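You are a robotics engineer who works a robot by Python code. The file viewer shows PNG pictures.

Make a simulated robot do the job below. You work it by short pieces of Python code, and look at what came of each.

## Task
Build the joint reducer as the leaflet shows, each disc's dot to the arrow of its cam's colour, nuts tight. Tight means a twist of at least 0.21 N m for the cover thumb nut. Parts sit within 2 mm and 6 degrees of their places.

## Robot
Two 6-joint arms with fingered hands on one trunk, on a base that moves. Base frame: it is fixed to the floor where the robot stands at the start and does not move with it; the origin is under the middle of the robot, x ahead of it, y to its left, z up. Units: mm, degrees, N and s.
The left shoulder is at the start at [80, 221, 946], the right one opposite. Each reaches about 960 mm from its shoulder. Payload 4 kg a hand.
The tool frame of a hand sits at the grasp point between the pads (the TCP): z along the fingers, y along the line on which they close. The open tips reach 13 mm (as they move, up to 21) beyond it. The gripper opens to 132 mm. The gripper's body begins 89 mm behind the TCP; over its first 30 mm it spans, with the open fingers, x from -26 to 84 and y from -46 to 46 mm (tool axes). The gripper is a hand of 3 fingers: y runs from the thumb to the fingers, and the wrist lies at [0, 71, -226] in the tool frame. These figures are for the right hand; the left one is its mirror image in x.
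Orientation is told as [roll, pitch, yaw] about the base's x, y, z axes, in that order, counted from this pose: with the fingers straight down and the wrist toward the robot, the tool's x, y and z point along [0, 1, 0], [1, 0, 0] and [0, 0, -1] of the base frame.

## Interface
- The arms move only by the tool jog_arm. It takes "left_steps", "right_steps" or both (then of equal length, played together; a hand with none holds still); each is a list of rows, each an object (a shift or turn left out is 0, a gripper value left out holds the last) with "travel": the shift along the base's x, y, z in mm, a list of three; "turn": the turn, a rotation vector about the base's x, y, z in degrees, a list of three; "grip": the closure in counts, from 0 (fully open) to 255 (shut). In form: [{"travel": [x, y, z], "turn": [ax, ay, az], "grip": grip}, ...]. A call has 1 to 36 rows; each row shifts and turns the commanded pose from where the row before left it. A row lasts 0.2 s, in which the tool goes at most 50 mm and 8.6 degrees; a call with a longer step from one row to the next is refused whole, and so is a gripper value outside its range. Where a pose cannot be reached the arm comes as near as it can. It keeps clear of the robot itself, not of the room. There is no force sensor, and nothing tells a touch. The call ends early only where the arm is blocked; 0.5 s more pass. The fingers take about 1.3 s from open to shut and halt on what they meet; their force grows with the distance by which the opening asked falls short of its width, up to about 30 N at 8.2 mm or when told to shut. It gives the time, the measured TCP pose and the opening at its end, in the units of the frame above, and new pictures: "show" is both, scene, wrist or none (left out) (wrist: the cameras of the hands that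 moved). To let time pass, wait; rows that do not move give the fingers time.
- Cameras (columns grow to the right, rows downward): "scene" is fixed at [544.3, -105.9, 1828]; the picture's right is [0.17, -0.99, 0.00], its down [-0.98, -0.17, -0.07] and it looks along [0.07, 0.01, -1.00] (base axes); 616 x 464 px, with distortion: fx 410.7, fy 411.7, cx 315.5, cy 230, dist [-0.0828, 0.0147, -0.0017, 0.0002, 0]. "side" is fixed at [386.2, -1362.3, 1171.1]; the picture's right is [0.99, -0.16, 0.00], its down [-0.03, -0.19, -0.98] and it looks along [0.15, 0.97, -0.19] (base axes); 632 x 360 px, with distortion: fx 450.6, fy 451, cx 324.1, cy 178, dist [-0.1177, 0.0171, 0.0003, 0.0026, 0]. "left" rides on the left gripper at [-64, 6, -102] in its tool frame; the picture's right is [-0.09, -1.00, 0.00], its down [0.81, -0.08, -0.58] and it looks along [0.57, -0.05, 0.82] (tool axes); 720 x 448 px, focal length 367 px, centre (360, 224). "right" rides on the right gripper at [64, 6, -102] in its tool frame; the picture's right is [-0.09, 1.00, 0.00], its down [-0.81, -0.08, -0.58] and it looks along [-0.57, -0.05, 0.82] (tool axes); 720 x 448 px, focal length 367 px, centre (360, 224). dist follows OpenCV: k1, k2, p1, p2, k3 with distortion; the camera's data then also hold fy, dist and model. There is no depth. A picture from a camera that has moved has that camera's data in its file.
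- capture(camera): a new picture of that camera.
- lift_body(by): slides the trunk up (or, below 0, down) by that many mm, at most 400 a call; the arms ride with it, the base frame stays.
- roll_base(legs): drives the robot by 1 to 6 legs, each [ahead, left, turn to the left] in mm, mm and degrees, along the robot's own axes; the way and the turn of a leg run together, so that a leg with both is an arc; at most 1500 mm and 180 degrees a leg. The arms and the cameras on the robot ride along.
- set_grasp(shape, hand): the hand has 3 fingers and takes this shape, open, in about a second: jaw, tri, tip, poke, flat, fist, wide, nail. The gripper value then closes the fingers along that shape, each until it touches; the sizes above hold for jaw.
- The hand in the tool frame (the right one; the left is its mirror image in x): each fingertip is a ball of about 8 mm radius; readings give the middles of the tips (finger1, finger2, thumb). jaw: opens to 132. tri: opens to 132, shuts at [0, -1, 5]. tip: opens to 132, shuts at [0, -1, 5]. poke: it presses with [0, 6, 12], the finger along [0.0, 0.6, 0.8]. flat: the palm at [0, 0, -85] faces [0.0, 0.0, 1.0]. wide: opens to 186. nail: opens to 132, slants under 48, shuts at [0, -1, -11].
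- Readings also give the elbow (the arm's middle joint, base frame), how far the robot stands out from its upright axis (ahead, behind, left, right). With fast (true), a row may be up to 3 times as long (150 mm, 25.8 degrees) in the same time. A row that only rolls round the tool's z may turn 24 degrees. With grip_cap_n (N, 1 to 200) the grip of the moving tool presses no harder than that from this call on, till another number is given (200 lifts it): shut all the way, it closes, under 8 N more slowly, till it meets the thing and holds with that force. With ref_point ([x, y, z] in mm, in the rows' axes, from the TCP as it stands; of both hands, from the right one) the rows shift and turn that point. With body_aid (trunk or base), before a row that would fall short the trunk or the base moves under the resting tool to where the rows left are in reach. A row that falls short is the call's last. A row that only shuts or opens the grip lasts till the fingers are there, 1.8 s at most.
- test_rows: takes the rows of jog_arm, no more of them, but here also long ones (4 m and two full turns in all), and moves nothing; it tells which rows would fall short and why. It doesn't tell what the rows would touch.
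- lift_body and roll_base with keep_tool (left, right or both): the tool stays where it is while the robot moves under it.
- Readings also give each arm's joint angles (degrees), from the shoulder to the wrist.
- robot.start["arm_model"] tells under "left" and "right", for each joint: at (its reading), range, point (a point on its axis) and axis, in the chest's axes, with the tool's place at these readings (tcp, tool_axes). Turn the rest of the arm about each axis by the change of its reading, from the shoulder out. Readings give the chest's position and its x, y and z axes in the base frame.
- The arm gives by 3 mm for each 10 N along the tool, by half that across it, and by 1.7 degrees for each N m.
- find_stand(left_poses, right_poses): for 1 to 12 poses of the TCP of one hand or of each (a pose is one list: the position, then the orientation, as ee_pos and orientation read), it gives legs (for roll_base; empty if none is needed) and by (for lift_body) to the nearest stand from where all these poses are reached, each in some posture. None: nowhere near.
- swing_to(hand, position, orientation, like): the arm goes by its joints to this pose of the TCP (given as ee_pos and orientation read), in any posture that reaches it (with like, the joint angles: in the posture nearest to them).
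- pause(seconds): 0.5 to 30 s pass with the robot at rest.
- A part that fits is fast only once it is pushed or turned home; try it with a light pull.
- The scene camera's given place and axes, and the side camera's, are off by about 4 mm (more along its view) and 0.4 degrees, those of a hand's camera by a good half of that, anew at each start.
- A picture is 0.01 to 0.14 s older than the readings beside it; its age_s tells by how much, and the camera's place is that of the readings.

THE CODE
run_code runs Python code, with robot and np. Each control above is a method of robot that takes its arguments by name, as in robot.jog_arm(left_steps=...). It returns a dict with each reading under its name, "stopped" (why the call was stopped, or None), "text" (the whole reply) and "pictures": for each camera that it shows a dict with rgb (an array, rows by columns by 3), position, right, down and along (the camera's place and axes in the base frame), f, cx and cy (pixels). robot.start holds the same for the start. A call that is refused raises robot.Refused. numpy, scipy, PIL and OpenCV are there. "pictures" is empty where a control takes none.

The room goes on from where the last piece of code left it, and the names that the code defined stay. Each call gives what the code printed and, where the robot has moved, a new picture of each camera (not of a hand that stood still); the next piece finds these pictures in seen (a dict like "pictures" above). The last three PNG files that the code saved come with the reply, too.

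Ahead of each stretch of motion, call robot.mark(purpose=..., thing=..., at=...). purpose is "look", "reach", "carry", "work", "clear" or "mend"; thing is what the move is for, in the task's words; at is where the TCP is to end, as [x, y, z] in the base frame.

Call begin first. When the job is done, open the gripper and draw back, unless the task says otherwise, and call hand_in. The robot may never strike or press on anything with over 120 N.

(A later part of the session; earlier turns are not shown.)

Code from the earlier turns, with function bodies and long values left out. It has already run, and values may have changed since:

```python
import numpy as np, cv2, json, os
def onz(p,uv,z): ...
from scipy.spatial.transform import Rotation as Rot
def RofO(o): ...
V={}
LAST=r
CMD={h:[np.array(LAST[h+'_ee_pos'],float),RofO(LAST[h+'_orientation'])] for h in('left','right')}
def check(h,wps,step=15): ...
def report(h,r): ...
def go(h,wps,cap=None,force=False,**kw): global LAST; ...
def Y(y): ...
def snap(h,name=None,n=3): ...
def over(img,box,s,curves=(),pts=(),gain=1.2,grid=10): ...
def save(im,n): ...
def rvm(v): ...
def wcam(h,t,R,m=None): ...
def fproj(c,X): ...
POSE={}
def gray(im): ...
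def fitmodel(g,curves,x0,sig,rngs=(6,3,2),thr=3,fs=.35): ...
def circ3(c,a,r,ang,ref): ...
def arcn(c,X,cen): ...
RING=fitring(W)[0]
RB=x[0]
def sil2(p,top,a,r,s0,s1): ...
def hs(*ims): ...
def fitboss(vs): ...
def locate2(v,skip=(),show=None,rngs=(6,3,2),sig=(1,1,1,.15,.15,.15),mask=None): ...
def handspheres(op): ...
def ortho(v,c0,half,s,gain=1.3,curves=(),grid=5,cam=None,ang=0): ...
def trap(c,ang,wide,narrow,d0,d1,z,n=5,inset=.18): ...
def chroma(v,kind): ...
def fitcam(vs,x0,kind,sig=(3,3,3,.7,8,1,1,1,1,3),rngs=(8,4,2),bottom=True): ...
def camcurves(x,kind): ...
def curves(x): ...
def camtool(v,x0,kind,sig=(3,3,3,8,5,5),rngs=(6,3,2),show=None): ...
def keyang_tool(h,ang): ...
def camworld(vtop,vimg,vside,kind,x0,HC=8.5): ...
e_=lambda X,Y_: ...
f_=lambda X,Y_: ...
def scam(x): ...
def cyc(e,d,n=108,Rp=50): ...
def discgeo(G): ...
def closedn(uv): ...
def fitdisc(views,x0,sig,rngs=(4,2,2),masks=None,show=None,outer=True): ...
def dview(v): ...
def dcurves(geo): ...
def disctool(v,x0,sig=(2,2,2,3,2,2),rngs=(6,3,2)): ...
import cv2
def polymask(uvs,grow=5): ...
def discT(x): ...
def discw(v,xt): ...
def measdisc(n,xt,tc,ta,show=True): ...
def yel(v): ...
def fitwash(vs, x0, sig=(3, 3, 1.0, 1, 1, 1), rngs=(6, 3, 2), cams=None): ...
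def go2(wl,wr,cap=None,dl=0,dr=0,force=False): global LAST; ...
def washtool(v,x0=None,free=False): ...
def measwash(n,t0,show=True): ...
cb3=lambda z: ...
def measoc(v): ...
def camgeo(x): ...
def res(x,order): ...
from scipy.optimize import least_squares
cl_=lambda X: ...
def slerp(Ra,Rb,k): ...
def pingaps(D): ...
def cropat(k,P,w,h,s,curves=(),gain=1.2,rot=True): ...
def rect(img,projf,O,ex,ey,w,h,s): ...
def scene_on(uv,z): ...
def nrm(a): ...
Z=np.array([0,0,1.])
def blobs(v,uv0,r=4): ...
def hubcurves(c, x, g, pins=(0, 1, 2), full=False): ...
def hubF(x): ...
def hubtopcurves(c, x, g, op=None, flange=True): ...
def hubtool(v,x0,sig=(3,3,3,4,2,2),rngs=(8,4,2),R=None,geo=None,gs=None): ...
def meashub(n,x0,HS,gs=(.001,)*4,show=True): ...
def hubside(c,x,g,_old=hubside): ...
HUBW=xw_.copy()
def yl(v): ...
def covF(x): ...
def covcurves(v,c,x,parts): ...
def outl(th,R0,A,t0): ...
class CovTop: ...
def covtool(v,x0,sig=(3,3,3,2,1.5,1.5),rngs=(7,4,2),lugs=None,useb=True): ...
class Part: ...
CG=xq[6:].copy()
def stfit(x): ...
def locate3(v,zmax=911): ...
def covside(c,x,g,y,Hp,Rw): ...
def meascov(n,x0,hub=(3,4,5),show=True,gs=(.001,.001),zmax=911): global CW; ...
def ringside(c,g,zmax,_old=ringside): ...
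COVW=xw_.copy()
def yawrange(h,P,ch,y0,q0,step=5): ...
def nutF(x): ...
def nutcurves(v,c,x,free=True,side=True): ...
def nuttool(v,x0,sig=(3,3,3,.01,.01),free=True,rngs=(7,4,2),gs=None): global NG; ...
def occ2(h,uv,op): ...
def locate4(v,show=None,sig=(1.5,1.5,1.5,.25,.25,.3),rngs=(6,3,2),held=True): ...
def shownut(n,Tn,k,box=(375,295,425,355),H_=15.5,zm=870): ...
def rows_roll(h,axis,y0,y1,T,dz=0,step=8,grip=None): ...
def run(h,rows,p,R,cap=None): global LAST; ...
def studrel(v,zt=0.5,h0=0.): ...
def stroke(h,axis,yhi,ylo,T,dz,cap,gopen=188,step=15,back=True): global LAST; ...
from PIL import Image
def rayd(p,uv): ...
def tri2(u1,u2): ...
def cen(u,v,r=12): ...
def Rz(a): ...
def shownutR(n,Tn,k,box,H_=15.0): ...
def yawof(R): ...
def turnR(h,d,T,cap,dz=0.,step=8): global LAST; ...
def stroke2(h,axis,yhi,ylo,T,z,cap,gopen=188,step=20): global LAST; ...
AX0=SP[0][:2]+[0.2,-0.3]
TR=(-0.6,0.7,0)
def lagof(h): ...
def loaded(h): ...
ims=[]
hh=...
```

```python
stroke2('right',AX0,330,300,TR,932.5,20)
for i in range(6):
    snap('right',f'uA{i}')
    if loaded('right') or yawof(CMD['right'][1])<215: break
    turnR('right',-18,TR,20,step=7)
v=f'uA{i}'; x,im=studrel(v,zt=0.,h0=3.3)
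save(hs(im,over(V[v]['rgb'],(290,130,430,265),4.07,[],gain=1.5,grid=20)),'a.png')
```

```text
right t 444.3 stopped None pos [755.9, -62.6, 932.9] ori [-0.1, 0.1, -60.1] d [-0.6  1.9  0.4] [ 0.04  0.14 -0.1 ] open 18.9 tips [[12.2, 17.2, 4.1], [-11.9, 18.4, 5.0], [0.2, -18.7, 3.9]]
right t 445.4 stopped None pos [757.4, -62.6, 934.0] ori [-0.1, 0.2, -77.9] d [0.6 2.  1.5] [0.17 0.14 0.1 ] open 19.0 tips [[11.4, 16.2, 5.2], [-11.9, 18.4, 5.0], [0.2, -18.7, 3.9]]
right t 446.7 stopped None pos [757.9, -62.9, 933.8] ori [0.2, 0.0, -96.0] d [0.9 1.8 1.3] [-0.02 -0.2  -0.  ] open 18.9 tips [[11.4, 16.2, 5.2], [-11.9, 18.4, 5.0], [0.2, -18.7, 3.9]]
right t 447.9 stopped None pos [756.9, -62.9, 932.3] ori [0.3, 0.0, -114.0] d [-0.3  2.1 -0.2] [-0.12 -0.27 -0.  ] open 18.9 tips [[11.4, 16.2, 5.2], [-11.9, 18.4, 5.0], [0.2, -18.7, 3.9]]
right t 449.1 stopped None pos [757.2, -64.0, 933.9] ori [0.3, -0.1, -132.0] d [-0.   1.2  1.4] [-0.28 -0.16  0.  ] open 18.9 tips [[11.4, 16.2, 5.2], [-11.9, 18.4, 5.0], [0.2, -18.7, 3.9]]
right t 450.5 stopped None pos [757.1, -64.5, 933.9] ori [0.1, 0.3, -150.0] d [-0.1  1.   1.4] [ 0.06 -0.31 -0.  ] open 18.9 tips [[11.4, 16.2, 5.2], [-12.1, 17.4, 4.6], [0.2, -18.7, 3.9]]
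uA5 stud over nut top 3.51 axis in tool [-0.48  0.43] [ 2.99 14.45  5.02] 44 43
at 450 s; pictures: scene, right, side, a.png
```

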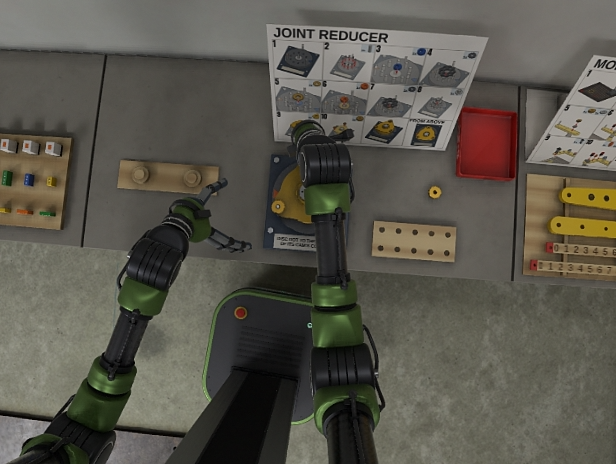

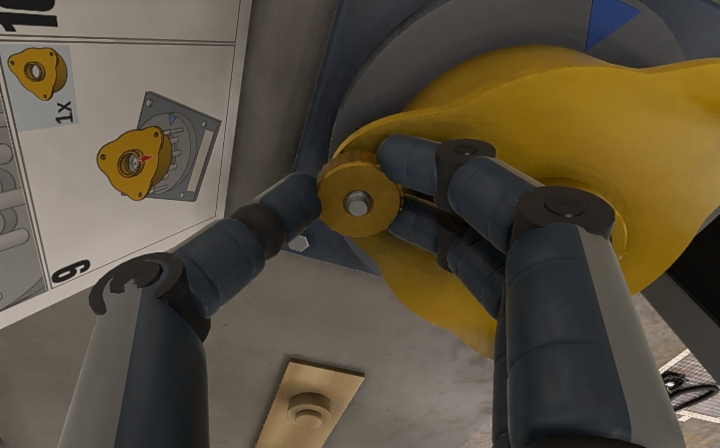

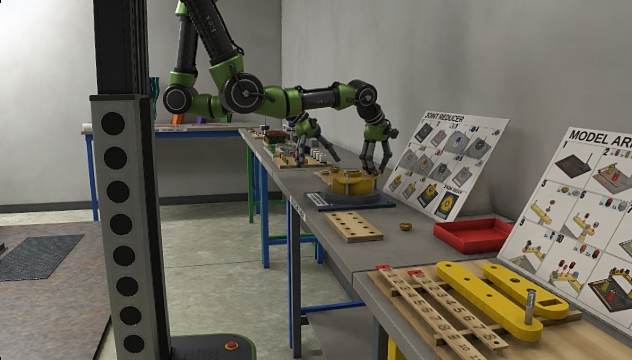

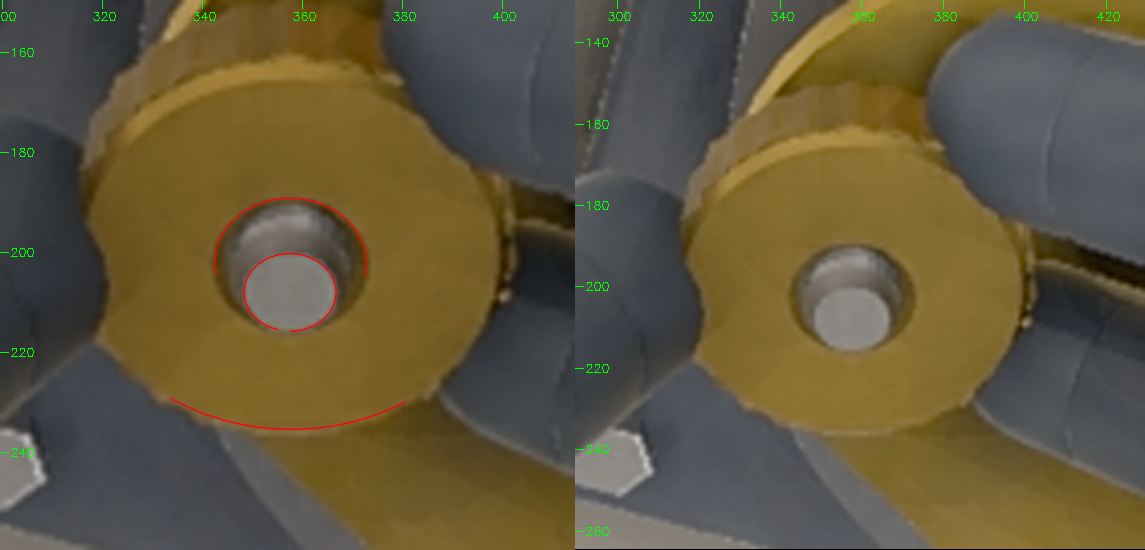

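```python
stroke2('right',AX0,310,294,TR,932.4,20,step=20) if False else None
def stroke3(h,axis,yhi,ylo,T,z,cap,gopen=188):
    global LAST
    p,R=CMD[h]; y0=yawof(R); T=np.array(T,float)
    def roll(d,grip,step):
        n=int(np.ceil(abs(d)/step)); w=np.r_[.5,np.ones(n-1),.5]; w/=w.sum(); return [{'turn':[0,0,float(d*k)],'grip':grip} for k in w]
    ref=R@T; a0=p+ref; a1=np.r_[axis[:2],z]
    rows=[{'grip':gopen},{'travel':(a1-a0).tolist(),'grip':gopen}]+roll(yhi-y0,gopen,20)+[{'grip':255}]+roll(ylo-yhi,255,10)
    R2=Y(ylo); p2=a1-R2@T
    r=robot.jog_arm(**{h+'_steps':rows},grip_cap_n=cap,ref_point=[float(a) for a in ref]); LAST=r; CMD[h]=[p2,R2]; report(h,r)
    if r['stopped']: print(r['text'])
stroke3('right',AX0,310,294,TR,932.3,20)
for i in range(7):
    snap('right',f'wA{i}')
    if loaded('right') or yawof(CMD['right'][1])<215: break
    turnR('right',-14,TR,20,step=7)
v=f'wA{i}'
save(hs(*[over(V[f'wA{k}']['rgb'],(295,135,425,255),3.6,[],gain=1.5,grid=20) for k in range(max(0,i-3),i+1)]),'a.png')
for k in range(i+1): locate4(f'wA{k}'); print(np.degrees(Rot.from_matrix(POSE[f'wA{k}'][1]@V[f'wA{k}']['cmd'][1].T).as_rotvec()).round(2))
```

```text
right t 455.6 stopped None pos [757.9, -63.6, 933.6] ori [0.2, -0.2, -65.9] d [1.3 0.9 1.3] [-0.1  -0.26  0.1 ] open 20.4 tips [[11.4, 16.2, 5.2], [-12.1, 17.4, 4.6], [0.1, -19.6, 3.1]]
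right t 456.4 stopped None pos [757.9, -63.8, 933.2] ori [-0.1, 0.1, -80.1] d [1.1 0.8 0.9] [ 0.08  0.12 -0.1 ] open 20.8 tips [[11.4, 16.2, 5.2], [-12.1, 17.4, 4.6], [-0.8, -18.7, 3.1]]
right t 457.4 stopped None pos [758.1, -64.1, 933.2] ori [-0.3, -0.1, -94.0] d [1.1 0.6 0.9] [-0.08  0.31 -0.  ] open 20.9 tips [[11.4, 16.2, 5.2], [-12.1, 17.4, 4.6], [-0.8, -18.7, 3.1]]
right t 458.4 stopped None pos [756.8, -65.3, 932.3] ori [0.0, -0.3, -107.8] d [-0.3 -0.4  0. ] [-0.29  0.09  0.2 ] open 20.5 tips [[11.4, 16.2, 5.2], [-12.1, 17.4, 4.6], [-0.8, -18.7, 3.1]]
right t 459.2 stopped None pos [756.9, -65.6, 932.2] ori [0.1, -0.1, -121.9] d [-0.3 -0.5 -0.1] [-0.14 -0.03  0.1 ] open 20.5 tips [[11.4, 16.2, 5.2], [-12.1, 17.4, 4.6], [-0.8, -18.7, 3.1]]
right t 460.1 stopped None pos [756.8, -65.8, 932.5] ori [0.3, 0.0, -135.9] d [-0.5 -0.5  0.2] [-0.22 -0.21  0.1 ] open 20.5 tips [[11.4, 16.2, 5.2], [-12.1, 17.4, 4.6], [-0.8, -18.7, 3.1]]
right t 461.2 stopped None pos [757.7, -64.7, 931.9] ori [-0.1, 0.2, -149.8] d [ 0.5  0.8 -0.4] [ 0.19 -0.12  0.2 ] open 20.5 tips [[11.4, 16.2, 5.2], [-12.1, 17.4, 4.6], [-0.8, -18.7, 3.1]]
wA0 dpose [-0.79 -1.74 -0.46  0.44 -0.04 -0.5 ] 198 159 vs cmd [ 0.2  -1.42  0.78]
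[ 0.42 -0.24 -0.4 ]
wA1 dpose [-0.22 -1.24 -0.18  0.32 -0.21  0.47] 154 146 vs cmd [-0.15 -0.67  0.41]
[ 0.45 -0.12  0.36]
wA2 dpose [-0.23 -1.5  -0.09  0.45 -0.07 -0.44] 175 143 vs cmd [-0.22 -1.39  0.2 ]
[ 0.41  0.2  -0.46]
wA3 dpose [ 0.15 -0.23  0.29  0.76 -0.11  0.18] 156 110 vs cmd [-0.3  -0.92  0.46]
[ 0.57 -0.06  0.36]
wA4 dpose [ 0.2   1.29  0.07 -0.28 -0.04  0.36] 163 109 vs cmd [-0.53  0.24  0.44]
[-0.43 -0.08  0.44]
wA5 dpose [-0.13  1.23  0.56 -0.25 -0.1   0.45] 161 106 vs cmd [-0.96  0.7   0.82]
[-0.48 -0.32  0.56]
wA6 dpose [-1.07  0.84 -0.61  0.12  0.43  0.61] 120 90 vs cmd [-1.19  1.54 -0.85]
[0.26 0.26 0.78]
at 461 s; pictures: scene, side, a.png
```

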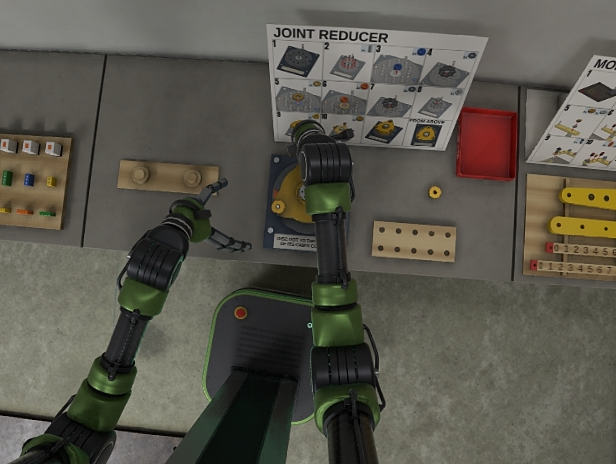

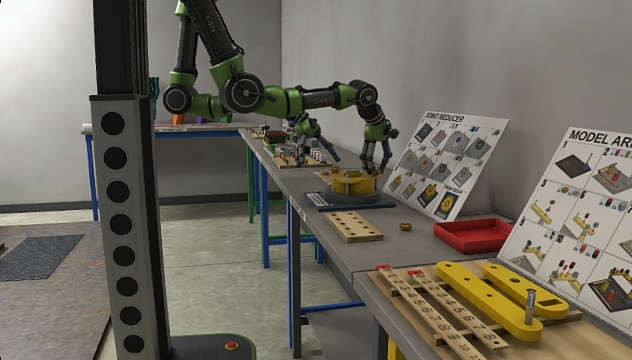

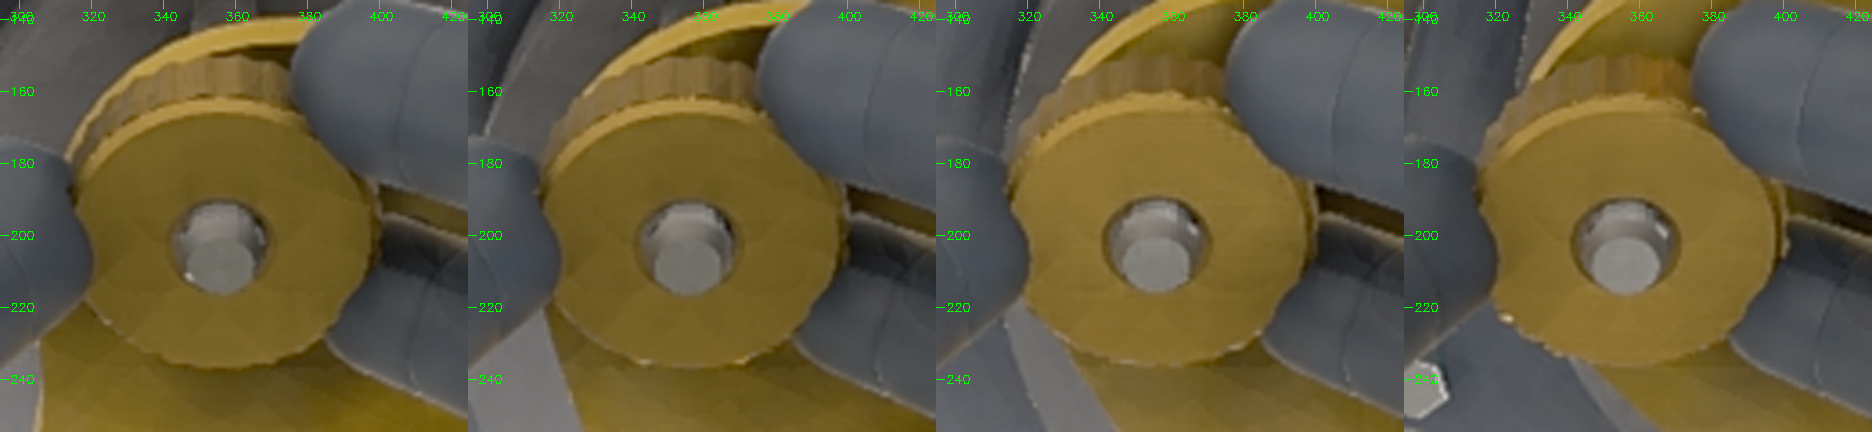

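```python
for v in('sA6','tA3','uA5','wA5','wA6'): x,im=studrel(v,zt=0.5,h0=3.3)
snap('left','wA6m',n=5)
ims=[over(V[f'wA{k}']['rgb'],(325,148,385,172),15,[],gain=1.6,grid=10) for k in (3,4,5,6)]
Image.fromarray(np.vstack([np.array(i) for i in ims])).save('a.png')
save(hs(over(V['sA6m']['rgb'],(395,270,450,310),16,[],gain=1.7,grid=10),over(V['wA6m']['rgb'],(395,270,450,310),16,[],gain=1.7,grid=10)),'b.png')
```

```text
sA6 stud over nut top 2.71 axis in tool [-0.97  0.76] [ 3.02 14.45  5.03] 44 43
tA3 stud over nut top 3.21 axis in tool [-1.38  0.52] [ 3.03 14.45  5.03] 44 42
uA5 stud over nut top 3.57 axis in tool [-0.77  0.4 ] [ 3.   14.45  5.03] 44 43
wA5 stud over nut top 1.02 axis in tool [-0.56 -0.18] [ 4.19 14.45  5.01] 44 29
wA6 stud over nut top 1.54 axis in tool [-0.68 -0.12] [ 3.98 14.45  5.02] 44 30
at 461 s; pictures: a.png, b.png
```

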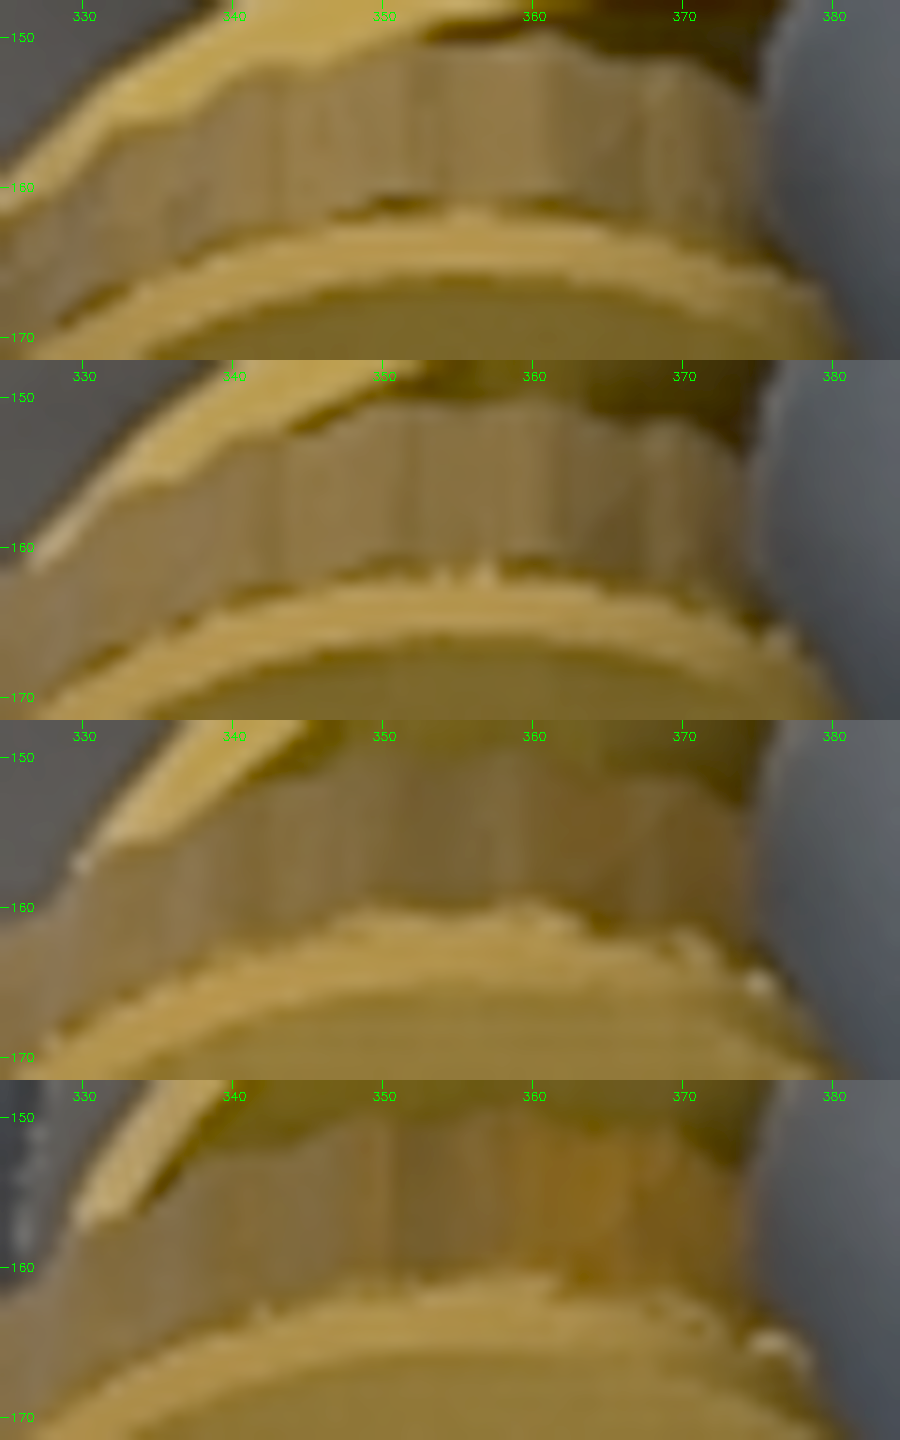

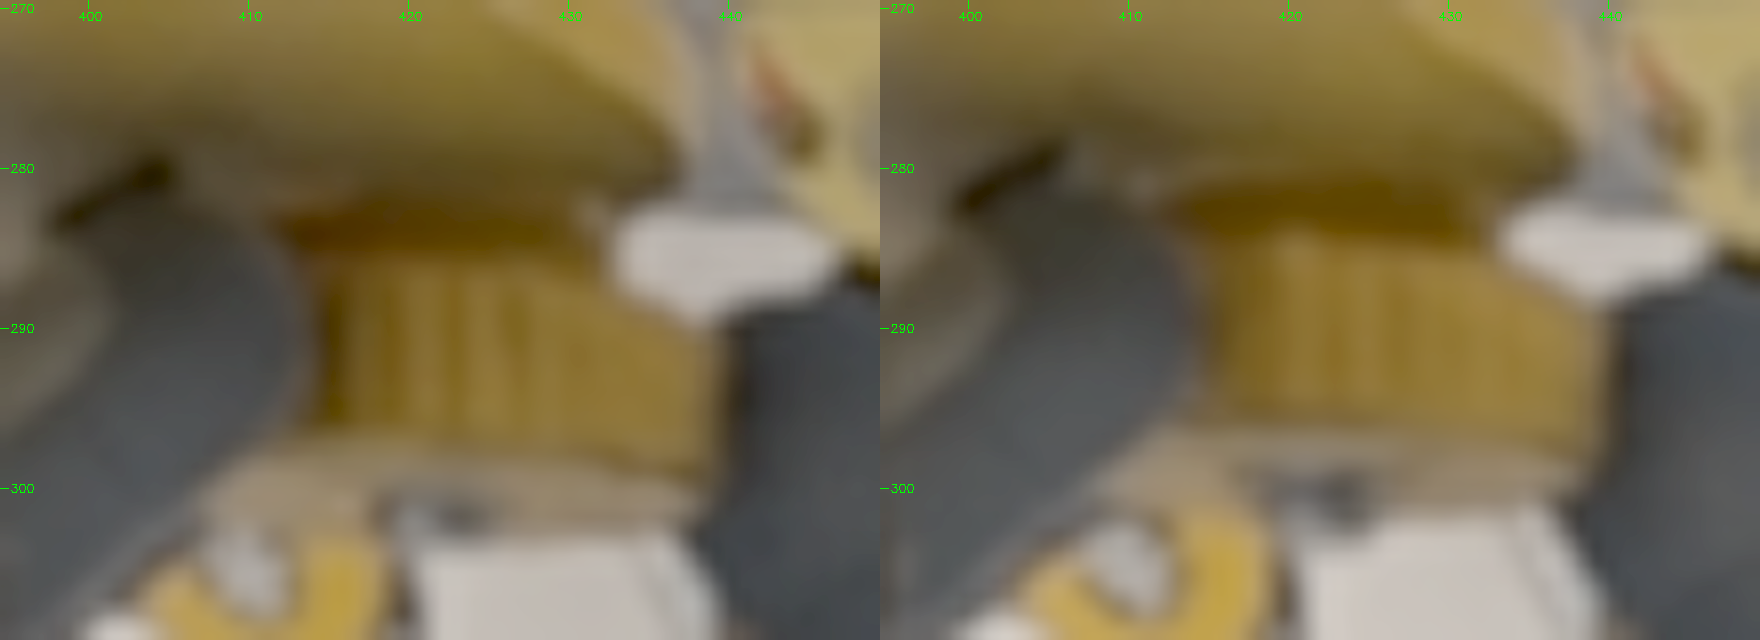

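```python
def studrel2(v,zt=0.5,h0=3.5,ax=(-.7,.4),show=False):
    h=V[v]['hand']; R=V[v]['cmd'][1]; c=wcam(h,np.zeros(3),R); g=gray(V[v]['rgb']); bl=V[v]['rgb'][...,2].astype(float); P=R@[ax[0],ax[1],0]
    def cur(x):
        S=np.array([x[0],x[1],-zt+x[2]]); T=np.array([x[0],x[1],-zt]); d=T-c['position']; out=[]
        uv,n=arcn(c,circ3(S,Z,x[3],np.linspace(-60,60,14),d),S); out.append((uv,-1,n,bl))
        uv,n=arcn(c,circ3(T,Z,x[4],np.linspace(-100,100,20),-d),T); out.append((uv,1,n,V[v]['rgb'][...,0].astype(float)-bl*.5))
        return out
    x,info=fitmodel(None,cur,[P[0],P[1],h0,3.0,5.03],[1.5,1.5,1.5,.001,.001],(4,2,2))
    print(v,'stud over nut top',round(x[2],2),'axis in tool',(R.T@[x[0],x[1],0])[:2].round(2),info['n'],info['inl'])
    return x,over(V[v]['rgb'],(335,182,380,225),8,[q[0] for q in cur(x)],gain=1.3,grid=20)
ims=[]
for v,h0 in [('sA5',2.2),('sA6',2.6),('tA0',2.8),('tA1',2.9),('tA2',3),('tA3',3.1)]+[(f'uA{k}',3.3) for k in range(6)]+[(f'wA{k}',3.7) for k in range(7)]:
    x,im=studrel2(v,h0=h0); ims.append(np.array(im))
Image.fromarray(np.vstack([np.hstack(ims[-10:-5]),np.hstack(ims[-5:])])).save('a.png')
```

```text
sA5 stud over nut top 2.16 axis in tool [-1.07  0.93] 34 34
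sA6 stud over nut top 2.6 axis in tool [-1.04  0.78] 34 34
tA0 stud over nut top 2.72 axis in tool [-1.49  0.31] 34 30
tA1 stud over nut top 2.75 axis in tool [-1.49  0.39] 34 32
tA2 stud over nut top 2.97 axis in tool [-1.4  0.4] 34 33
tA3 stud over nut top 3.09 axis in tool [-1.46  0.51] 34 34
uA0 stud over nut top 2.95 axis in tool [-1.15  0.69] 34 30
uA1 stud over nut top 3.15 axis in tool [-0.99  0.75] 34 33
uA2 stud over nut top 3.04 axis in tool [-1.33  0.63] 34 33
uA3 stud over nut top 3.18 axis in tool [-1.01  0.72] 34 32
uA4 stud over nut top 3.3 axis in tool [-0.91  0.38] 34 32
uA5 stud over nut top 3.38 axis in tool [-0.87  0.39] 34 34
wA0 stud over nut top 3.26 axis in tool [-0.81 -0.2 ] 34 29
wA1 stud over nut top 3.36 axis in tool [-0.88 -0.04] 34 28
wA2 stud over nut top 3.42 axis in tool [-0.96 -0.08] 34 26
wA3 stud over nut top 3.53 axis in tool [-0.9  -0.21] 34 27
wA4 stud over nut top 3.65 axis in tool [-0.93 -0.23] 34 29
wA5 stud over nut top 3.62 axis in tool [-0.67 -0.18] 34 34
wA6 stud over nut top 3.71 axis in tool [-0.78 -0.1 ] 34 34
at 461 s; pictures: a.png
```

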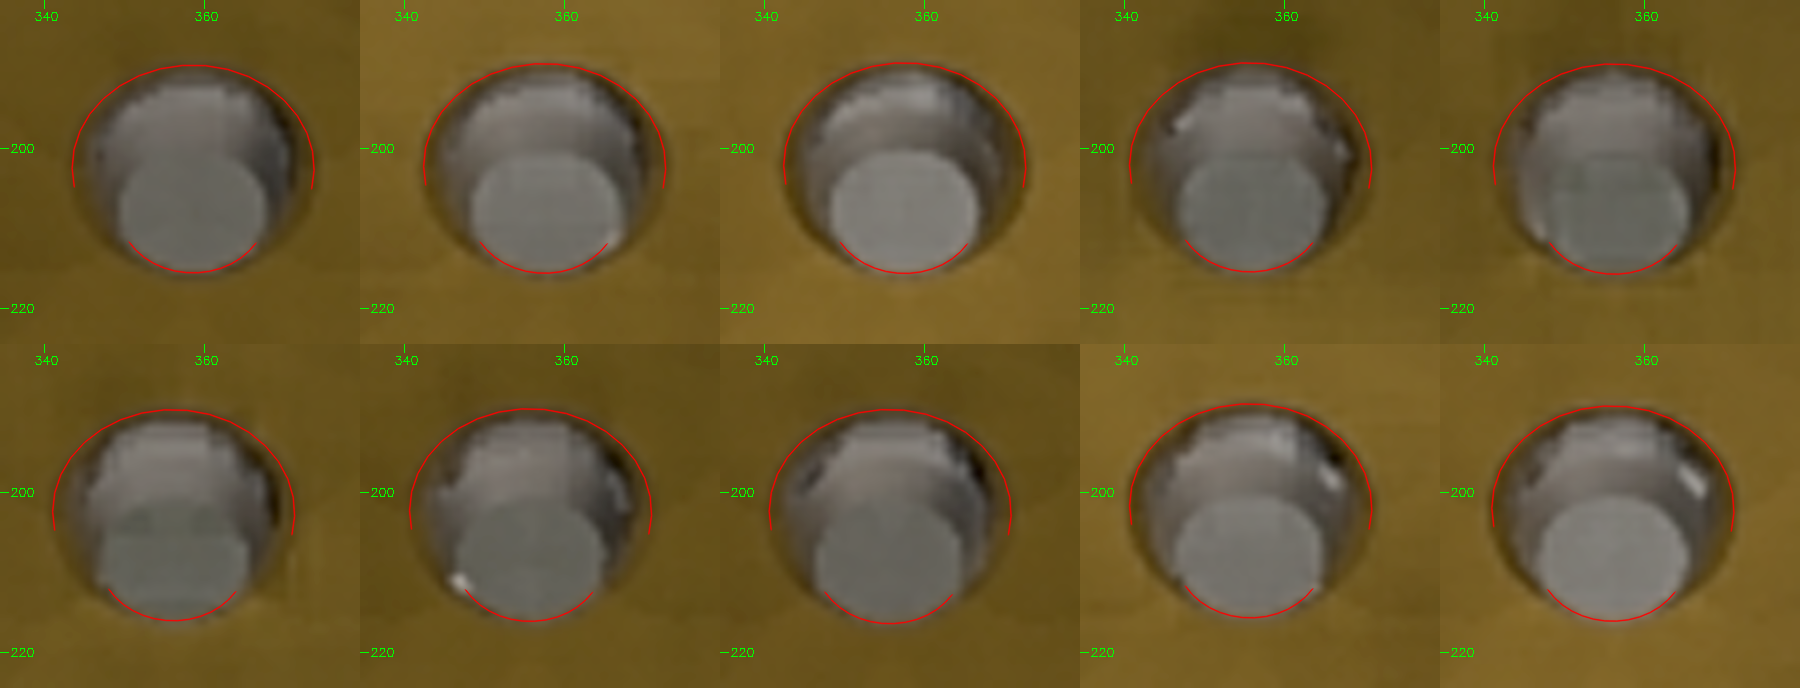

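```python
stroke3('right',AX0,312,295,TR,932.0,20)
for i in range(6):
    snap('right',f'xA{i}'); x,im=studrel2(f'xA{i}',h0=3.8)
    if loaded('right') or yawof(CMD['right'][1])<215: break
    turnR('right',-17,TR,20,step=7)
save(hs(*[over(V[f'xA{k}']['rgb'],(295,135,425,255),3.6,[],gain=1.5,grid=20) for k in range(max(0,i-3),i+1)]),'a.png')
```

```text
right t 465.9 stopped None pos [757.2, -61.8, 932.2] ori [-0.2, 0.1, -64.3] d [0.6 2.7 0.2] [0.   0.22 0.7 ] open 21.8 tips [[11.4, 16.2, 5.2], [-13.0, 18.3, 4.6], [-0.2, -17.5, 3.2]]
xA0 stud over nut top 3.78 axis in tool [-2.06  0.78] 34 30
at 466 s; pictures: scene, right, side, a.png
```

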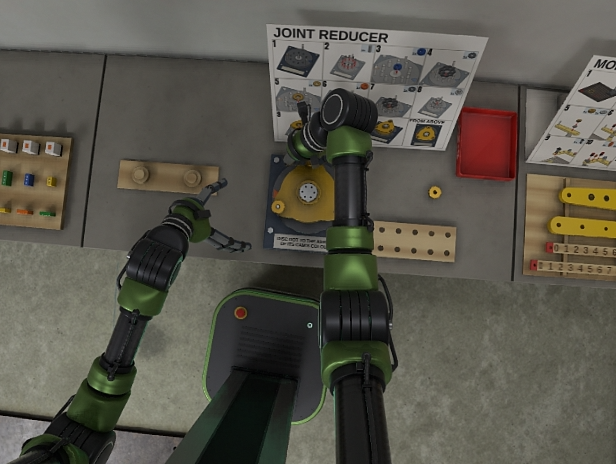

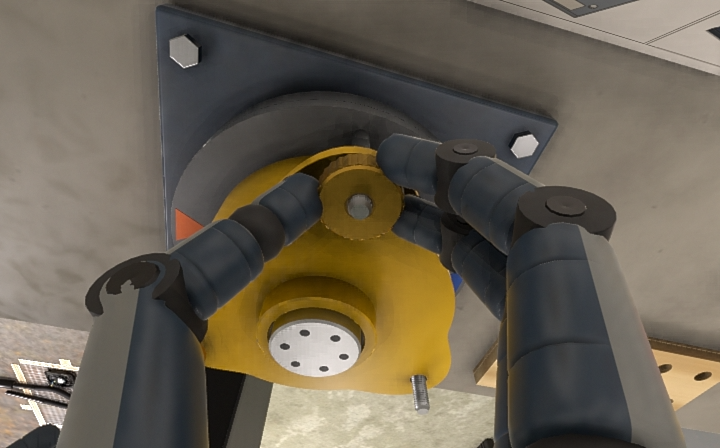

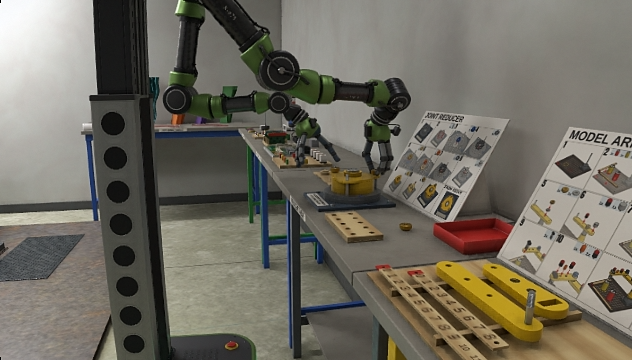

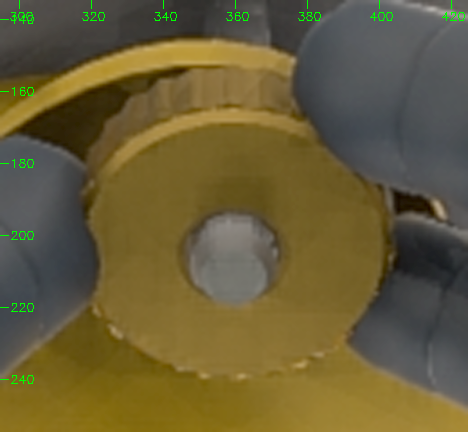

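```python
def relpose(v0,v1,show=None):
    """pose of the hand in v1 against its aim, taking v0's aim as true"""
    h=V[v0]['hand']; t0,R0_=V[v0]['cmd']; t1,R1_=V[v1]['cmd']; c0=wcam(h,t0,R0_); c1=wcam(h,t1,R1_)
    g0=gray(V[v0]['rgb']).astype(np.uint8); g1=gray(V[v1]['rgb']).astype(np.uint8)
    f=cv2.goodFeaturesToTrack(g0,400,.01,6).reshape(-1,2).astype(float)
    f=f[~occ2(h,f,22)]
    for dx in((8,0),(-8,0),(0,8),(0,-8)): f=f[~occ2(h,f+dx,22)]
    f=f[np.hypot(*(f-[358,200]).T)>62]
    X=onz(c0,f,840.); 
    Xp=onz(c0,f,851.); inpl=(np.abs((Xp-RING[:3])[:,:2]).max(1)<130); X[inpl]=Xp[inpl]
    Xr=onz(c0,f,873.); m=np.hypot(*(Xr-RING[:3])[:,:2].T)<RB+2; X[m]=Xr[m]
    Xc=onz(c0,f,917.3); P=Xc-COVW[:3]; m=np.hypot(P[:,0],P[:,1])<outl(np.degrees(np.arctan2(P[:,1],P[:,0]))-COVW[3],*CG[:3])+3; X[m]=Xc[m]
    Xh=onz(c0,f,937.2); m=np.hypot(*(Xh-HUBW[:3])[:,:2].T)<21; X[m]=Xh[m]
    ok=(X[:,0]>590)&(X[:,0]<830)&(np.abs(X[:,1])<450); f,X=f[ok],X[ok]
    p1=fproj(c1,X).astype(np.float32)
    q,st,er=cv2.calcOpticalFlowPyrLK(g0,g1,f.astype(np.float32),p1.copy(),winSize=(13,13),maxLevel=1,flags=cv2.OPTFLOW_USE_INITIAL_FLOW); ok=st[:,0]>0; X,q=X[ok],q[ok]
    r=least_squares(lambda x:(fproj(wcam(h,t1+x[:3],rvm(x[3:])@R1_),X)-q).ravel(),np.zeros(6),loss='cauchy',f_scale=.3)
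    e=np.hypot(*r.fun.reshape(-1,2).T); print(v0,v1,'d',r.x.round(2),len(e),(e<.5).sum())
    if show: save(over(V[v1]['rgb'],(0,0,720,448),2,[],pts=q[e<.5],grid=0),show)
    return r.x
relpose('wA0','xA0','a.png'); relpose('uA0','xA0'); relpose('uA0','wA0'); relpose('tA0','wA1'); relpose('uA5','wA6'); relpose('uA5','tA3')
```

```text
wA0 xA0 d [-0.09  1.08 -1.33  0.1   0.34  0.79] 53 34
uA0 xA0 d [ 0.62  0.42 -0.49 -0.    0.09  1.07] 36 21
uA0 wA0 d [ 0.66 -0.78  0.84 -0.   -0.23  0.2 ] 36 18
tA0 wA1 d [-0.13 -0.45  0.18 -0.05 -0.01 -0.21] 69 51
uA5 wA6 d [-0.44 -0.33  0.01  0.1   0.31  0.19] 26 21
uA5 tA3 d [ 0.39 -0.28 -0.23  0.09  0.16  0.2 ] 26 18
at 466 s; pictures: a.png
```

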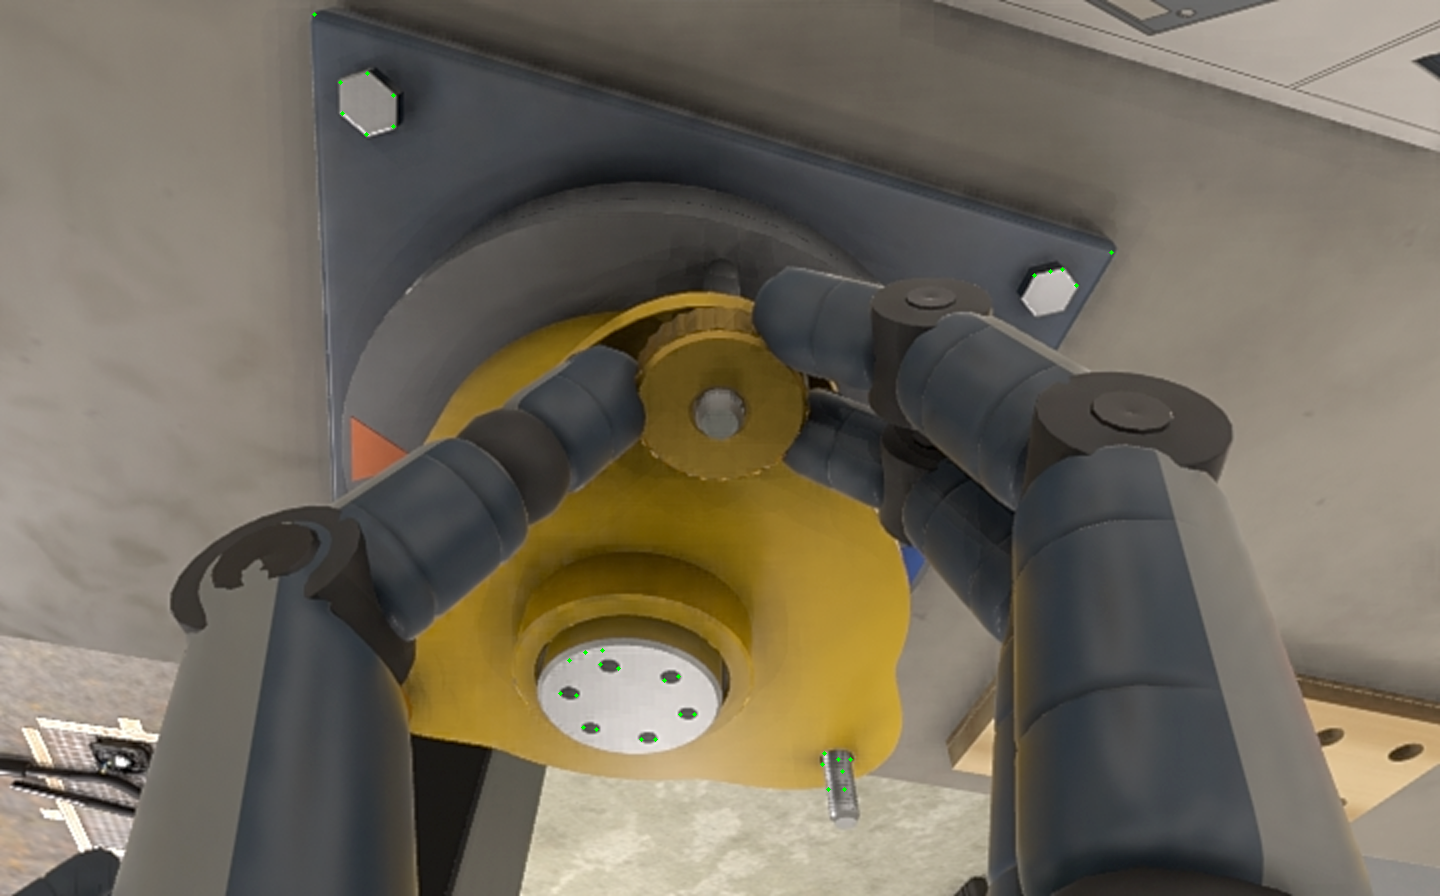

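```python
NUTS={1:932.3,0:931.8}
p,R=CMD['right']
robot.mark(purpose='clear',thing='thumb nut',at=[float(p[0]),float(p[1]),958.])
YB=265; pB=np.r_[np.array([746.4,-370.2])-(Y(YB)@[0,1.0,0])[:2]+[.8,0],882]
wB=[((755,-150,965),Y(286),170),((748,-320,945),Y(270),170),((pB[0],pB[1],908),Y(YB),170),(pB,Y(YB),170,20)]
print(check('right',[((p[0],p[1],958),R,170)]+wB))
go('right',[(p,R,172),((p[0],p[1],958),R,172,14)])
robot.mark(purpose='reach',thing='thumb nut',at=[746.4,-370.2,853.2])
go('right',wB)
snap('right','nB0')
x,im=nuttool('nB0',np.r_[Y(YB)@[0,1.,26.0],0,0],sig=(3,3,3,.01,.01)); save(im,'b.png')
```

```text
(np.float64(10.7), np.float64(0.0), array([ 23.,  34.,  43.,  38., -91.,  68.]))
right t 467.9 stopped None pos [755.6, -63.6, 957.3] ori [-0.1, 0.1, -64.9] d [-1.   0.9 -0.7] [0.05 0.13 0.1 ] open 43.6 tips [[12.3, 30.0, 4.8], [-12.2, 30.5, 5.3], [0.2, -31.6, 3.8]]
right t 471.1 stopped None pos [747.2, -368.7, 883.0] ori [0.1, 0.0, -94.8] d [-0.1  0.5  1. ] [-0.01 -0.1   0.2 ] open 43.6 tips [[12.3, 30.0, 4.8], [-12.2, 30.5, 5.3], [0.2, -31.6, 3.8]]
nB0 nut [  1.71   0.06 -26.    -0.    -0.    14.     5.01  14.45   9.89] 70 64 tool [ 1.7  -0.21 26.  ]
at 471 s; pictures: scene, right, side, b.png
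```

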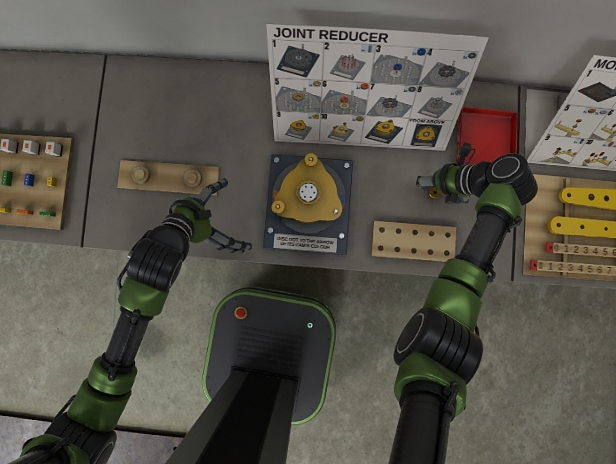

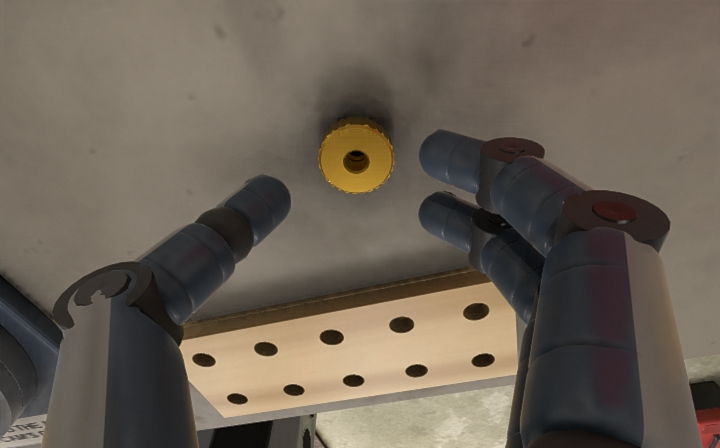

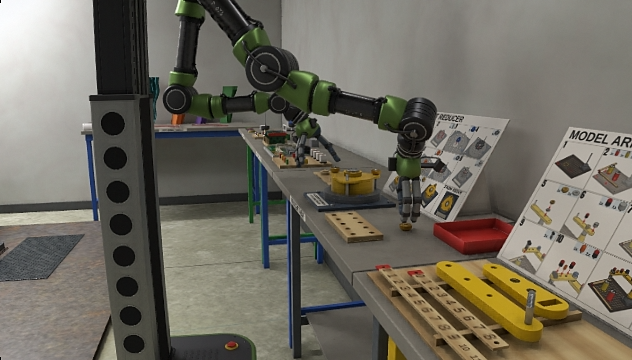

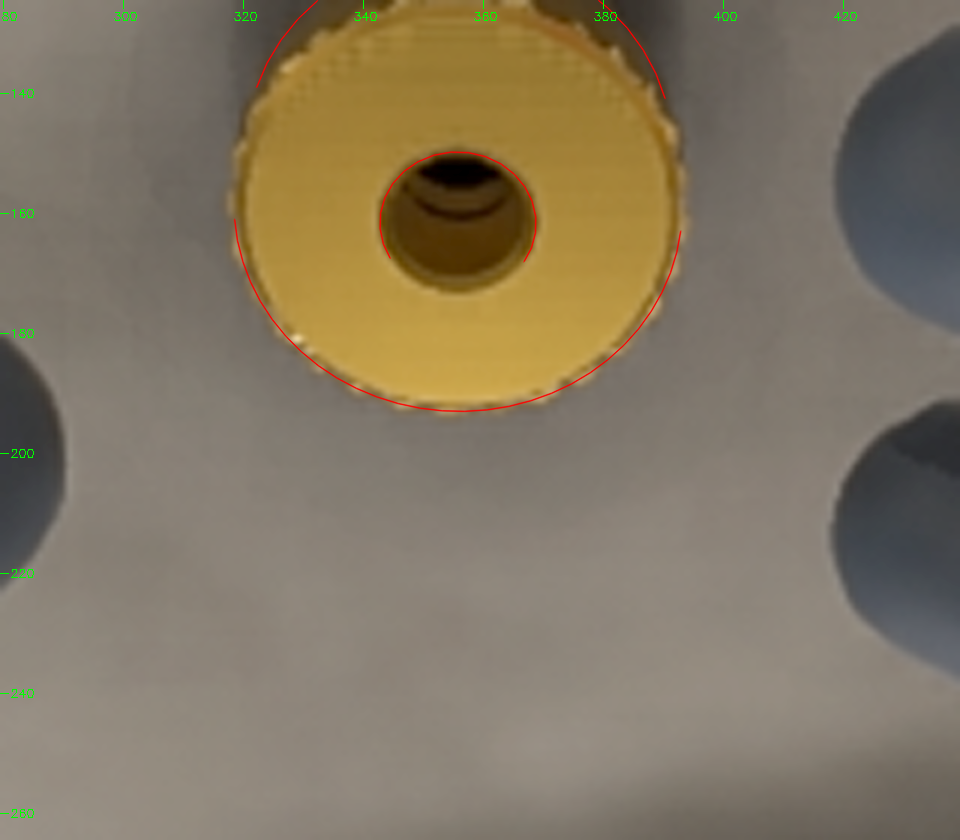

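```python
p=CMD['right'][0]+Y(YB)@[0.8,-1.1,0]; p[2]=853.0
go('right',[(p,Y(YB),170,13)])
snap('right','nB1'); x,im=nuttool('nB1',np.r_[Y(YB)@[1,1.,-3.0],0,0],sig=(3,3,1.5,.01,.01)); T=Y(YB).T@x[:3]
if abs(T[0]-1.2)<1.6 and abs(T[1]-1.0)<1.6 and T[2]<-2.2:
    go('right',[(p,Y(YB),255)],cap=8); snap('right','nB2'); x2,im2=nuttool('nB2',x,sig=(2,2,2.5,6,6),free=False)
    robot.mark(purpose='carry',thing='thumb nut',at=[651.5,-139.0,935.0])
    go('right',[(p+[0,0,24],Y(YB),255,8)])
    snap('right','nB3'); x3,im3=nuttool('nB3',x2,sig=(2,2,2.5,6,6),free=False); save(hs(im2,im3),'b.png')
else: save(im,'b.png')
```

```text
right t 472.4 stopped None pos [748.9, -366.6, 854.6] ori [0.1, 0.0, -94.8] d [0.7 1.6 1.6] [-0.01 -0.1   0.2 ] open 43.5 tips [[12.3, 30.0, 4.8], [-12.2, 30.5, 5.3], [0.2, -31.6, 3.8]]
nB1 nut [ 0.07 -2.88  2.72  0.    0.   14.    5.01 14.45  9.89] 70 44 tool [ 0.32  2.87 -2.72]
at 472 s; pictures: scene, right, side, b.png
```

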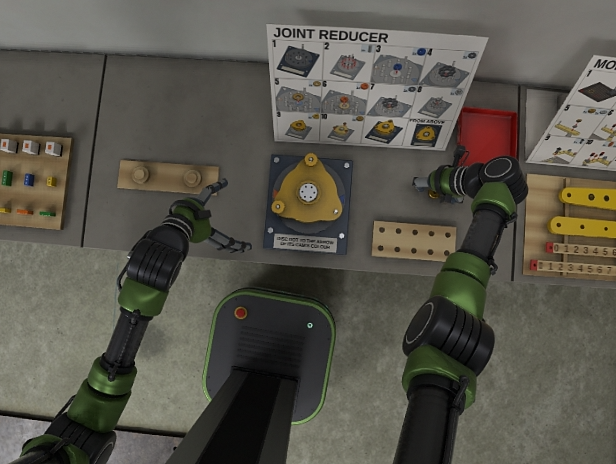

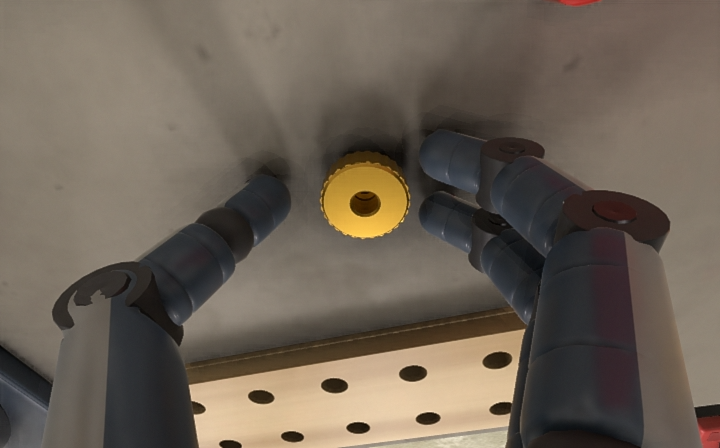

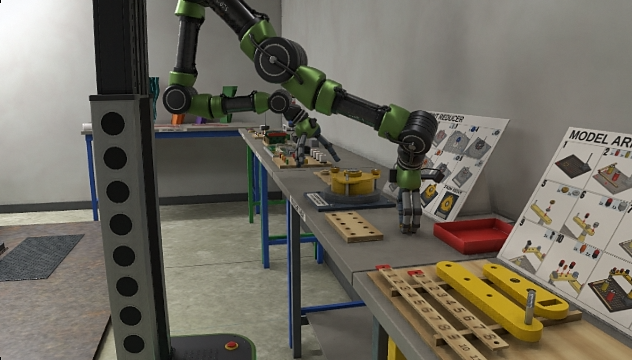

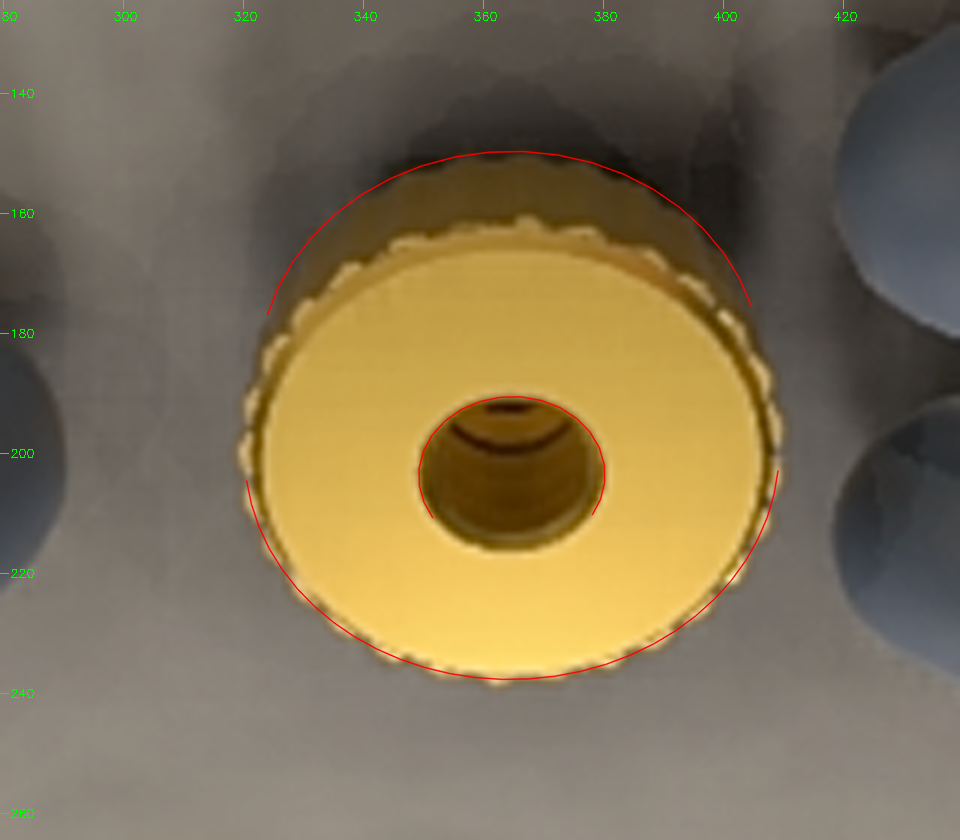

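```python
p=CMD['right'][0]+Y(YB)@[-0.8,1.6,0]
go('right',[(p,Y(YB),170),(p,Y(YB),255)],cap=8); snap('right','nB2'); x2,im2=nuttool('nB2',x,sig=(2,2,2.5,6,6),free=False)
robot.mark(purpose='carry',thing='thumb nut',at=[651.5,-139.0,935.0])
go('right',[(p+[0,0,24],Y(YB),255,8)])
snap('right','nB3'); x3,im3=nuttool('nB3',x2,sig=(2,2,2.5,6,6),free=False); save(hs(im2,im3),'b.png')
```

```text
right t 473.3 stopped None pos [748.2, -368.7, 855.5] ori [0.2, 0.1, -94.8] d [1.  1.  2.5] [ 0.08 -0.21  0.2 ] open 25.8 tips [[12.1, 20.8, 4.6], [-12.3, 20.4, 5.7], [0.8, -22.2, 3.9]]
nB2 nut [ 0.71 -0.95  3.79 -1.47  1.13 14.    5.01 14.45  9.89] 50 46 tool [ 0.78  0.88 -3.79]
right t 474.7 stopped None pos [746.2, -368.7, 876.6] ori [0.1, 0.0, -94.8] d [-1.   1.  -0.4] [-0.01 -0.1   0.2 ] open 21.4 tips [[11.8, 16.8, 5.5], [-12.4, 18.6, 4.5], [0.2, -20.2, 4.2]]
nB3 nut [-1.08 -1.16  1.14  3.67  0.26 14.    5.01 14.45  9.89] 50 47 tool [-0.97  1.25 -1.14]
at 475 s; pictures: scene, right, side, b.png
```

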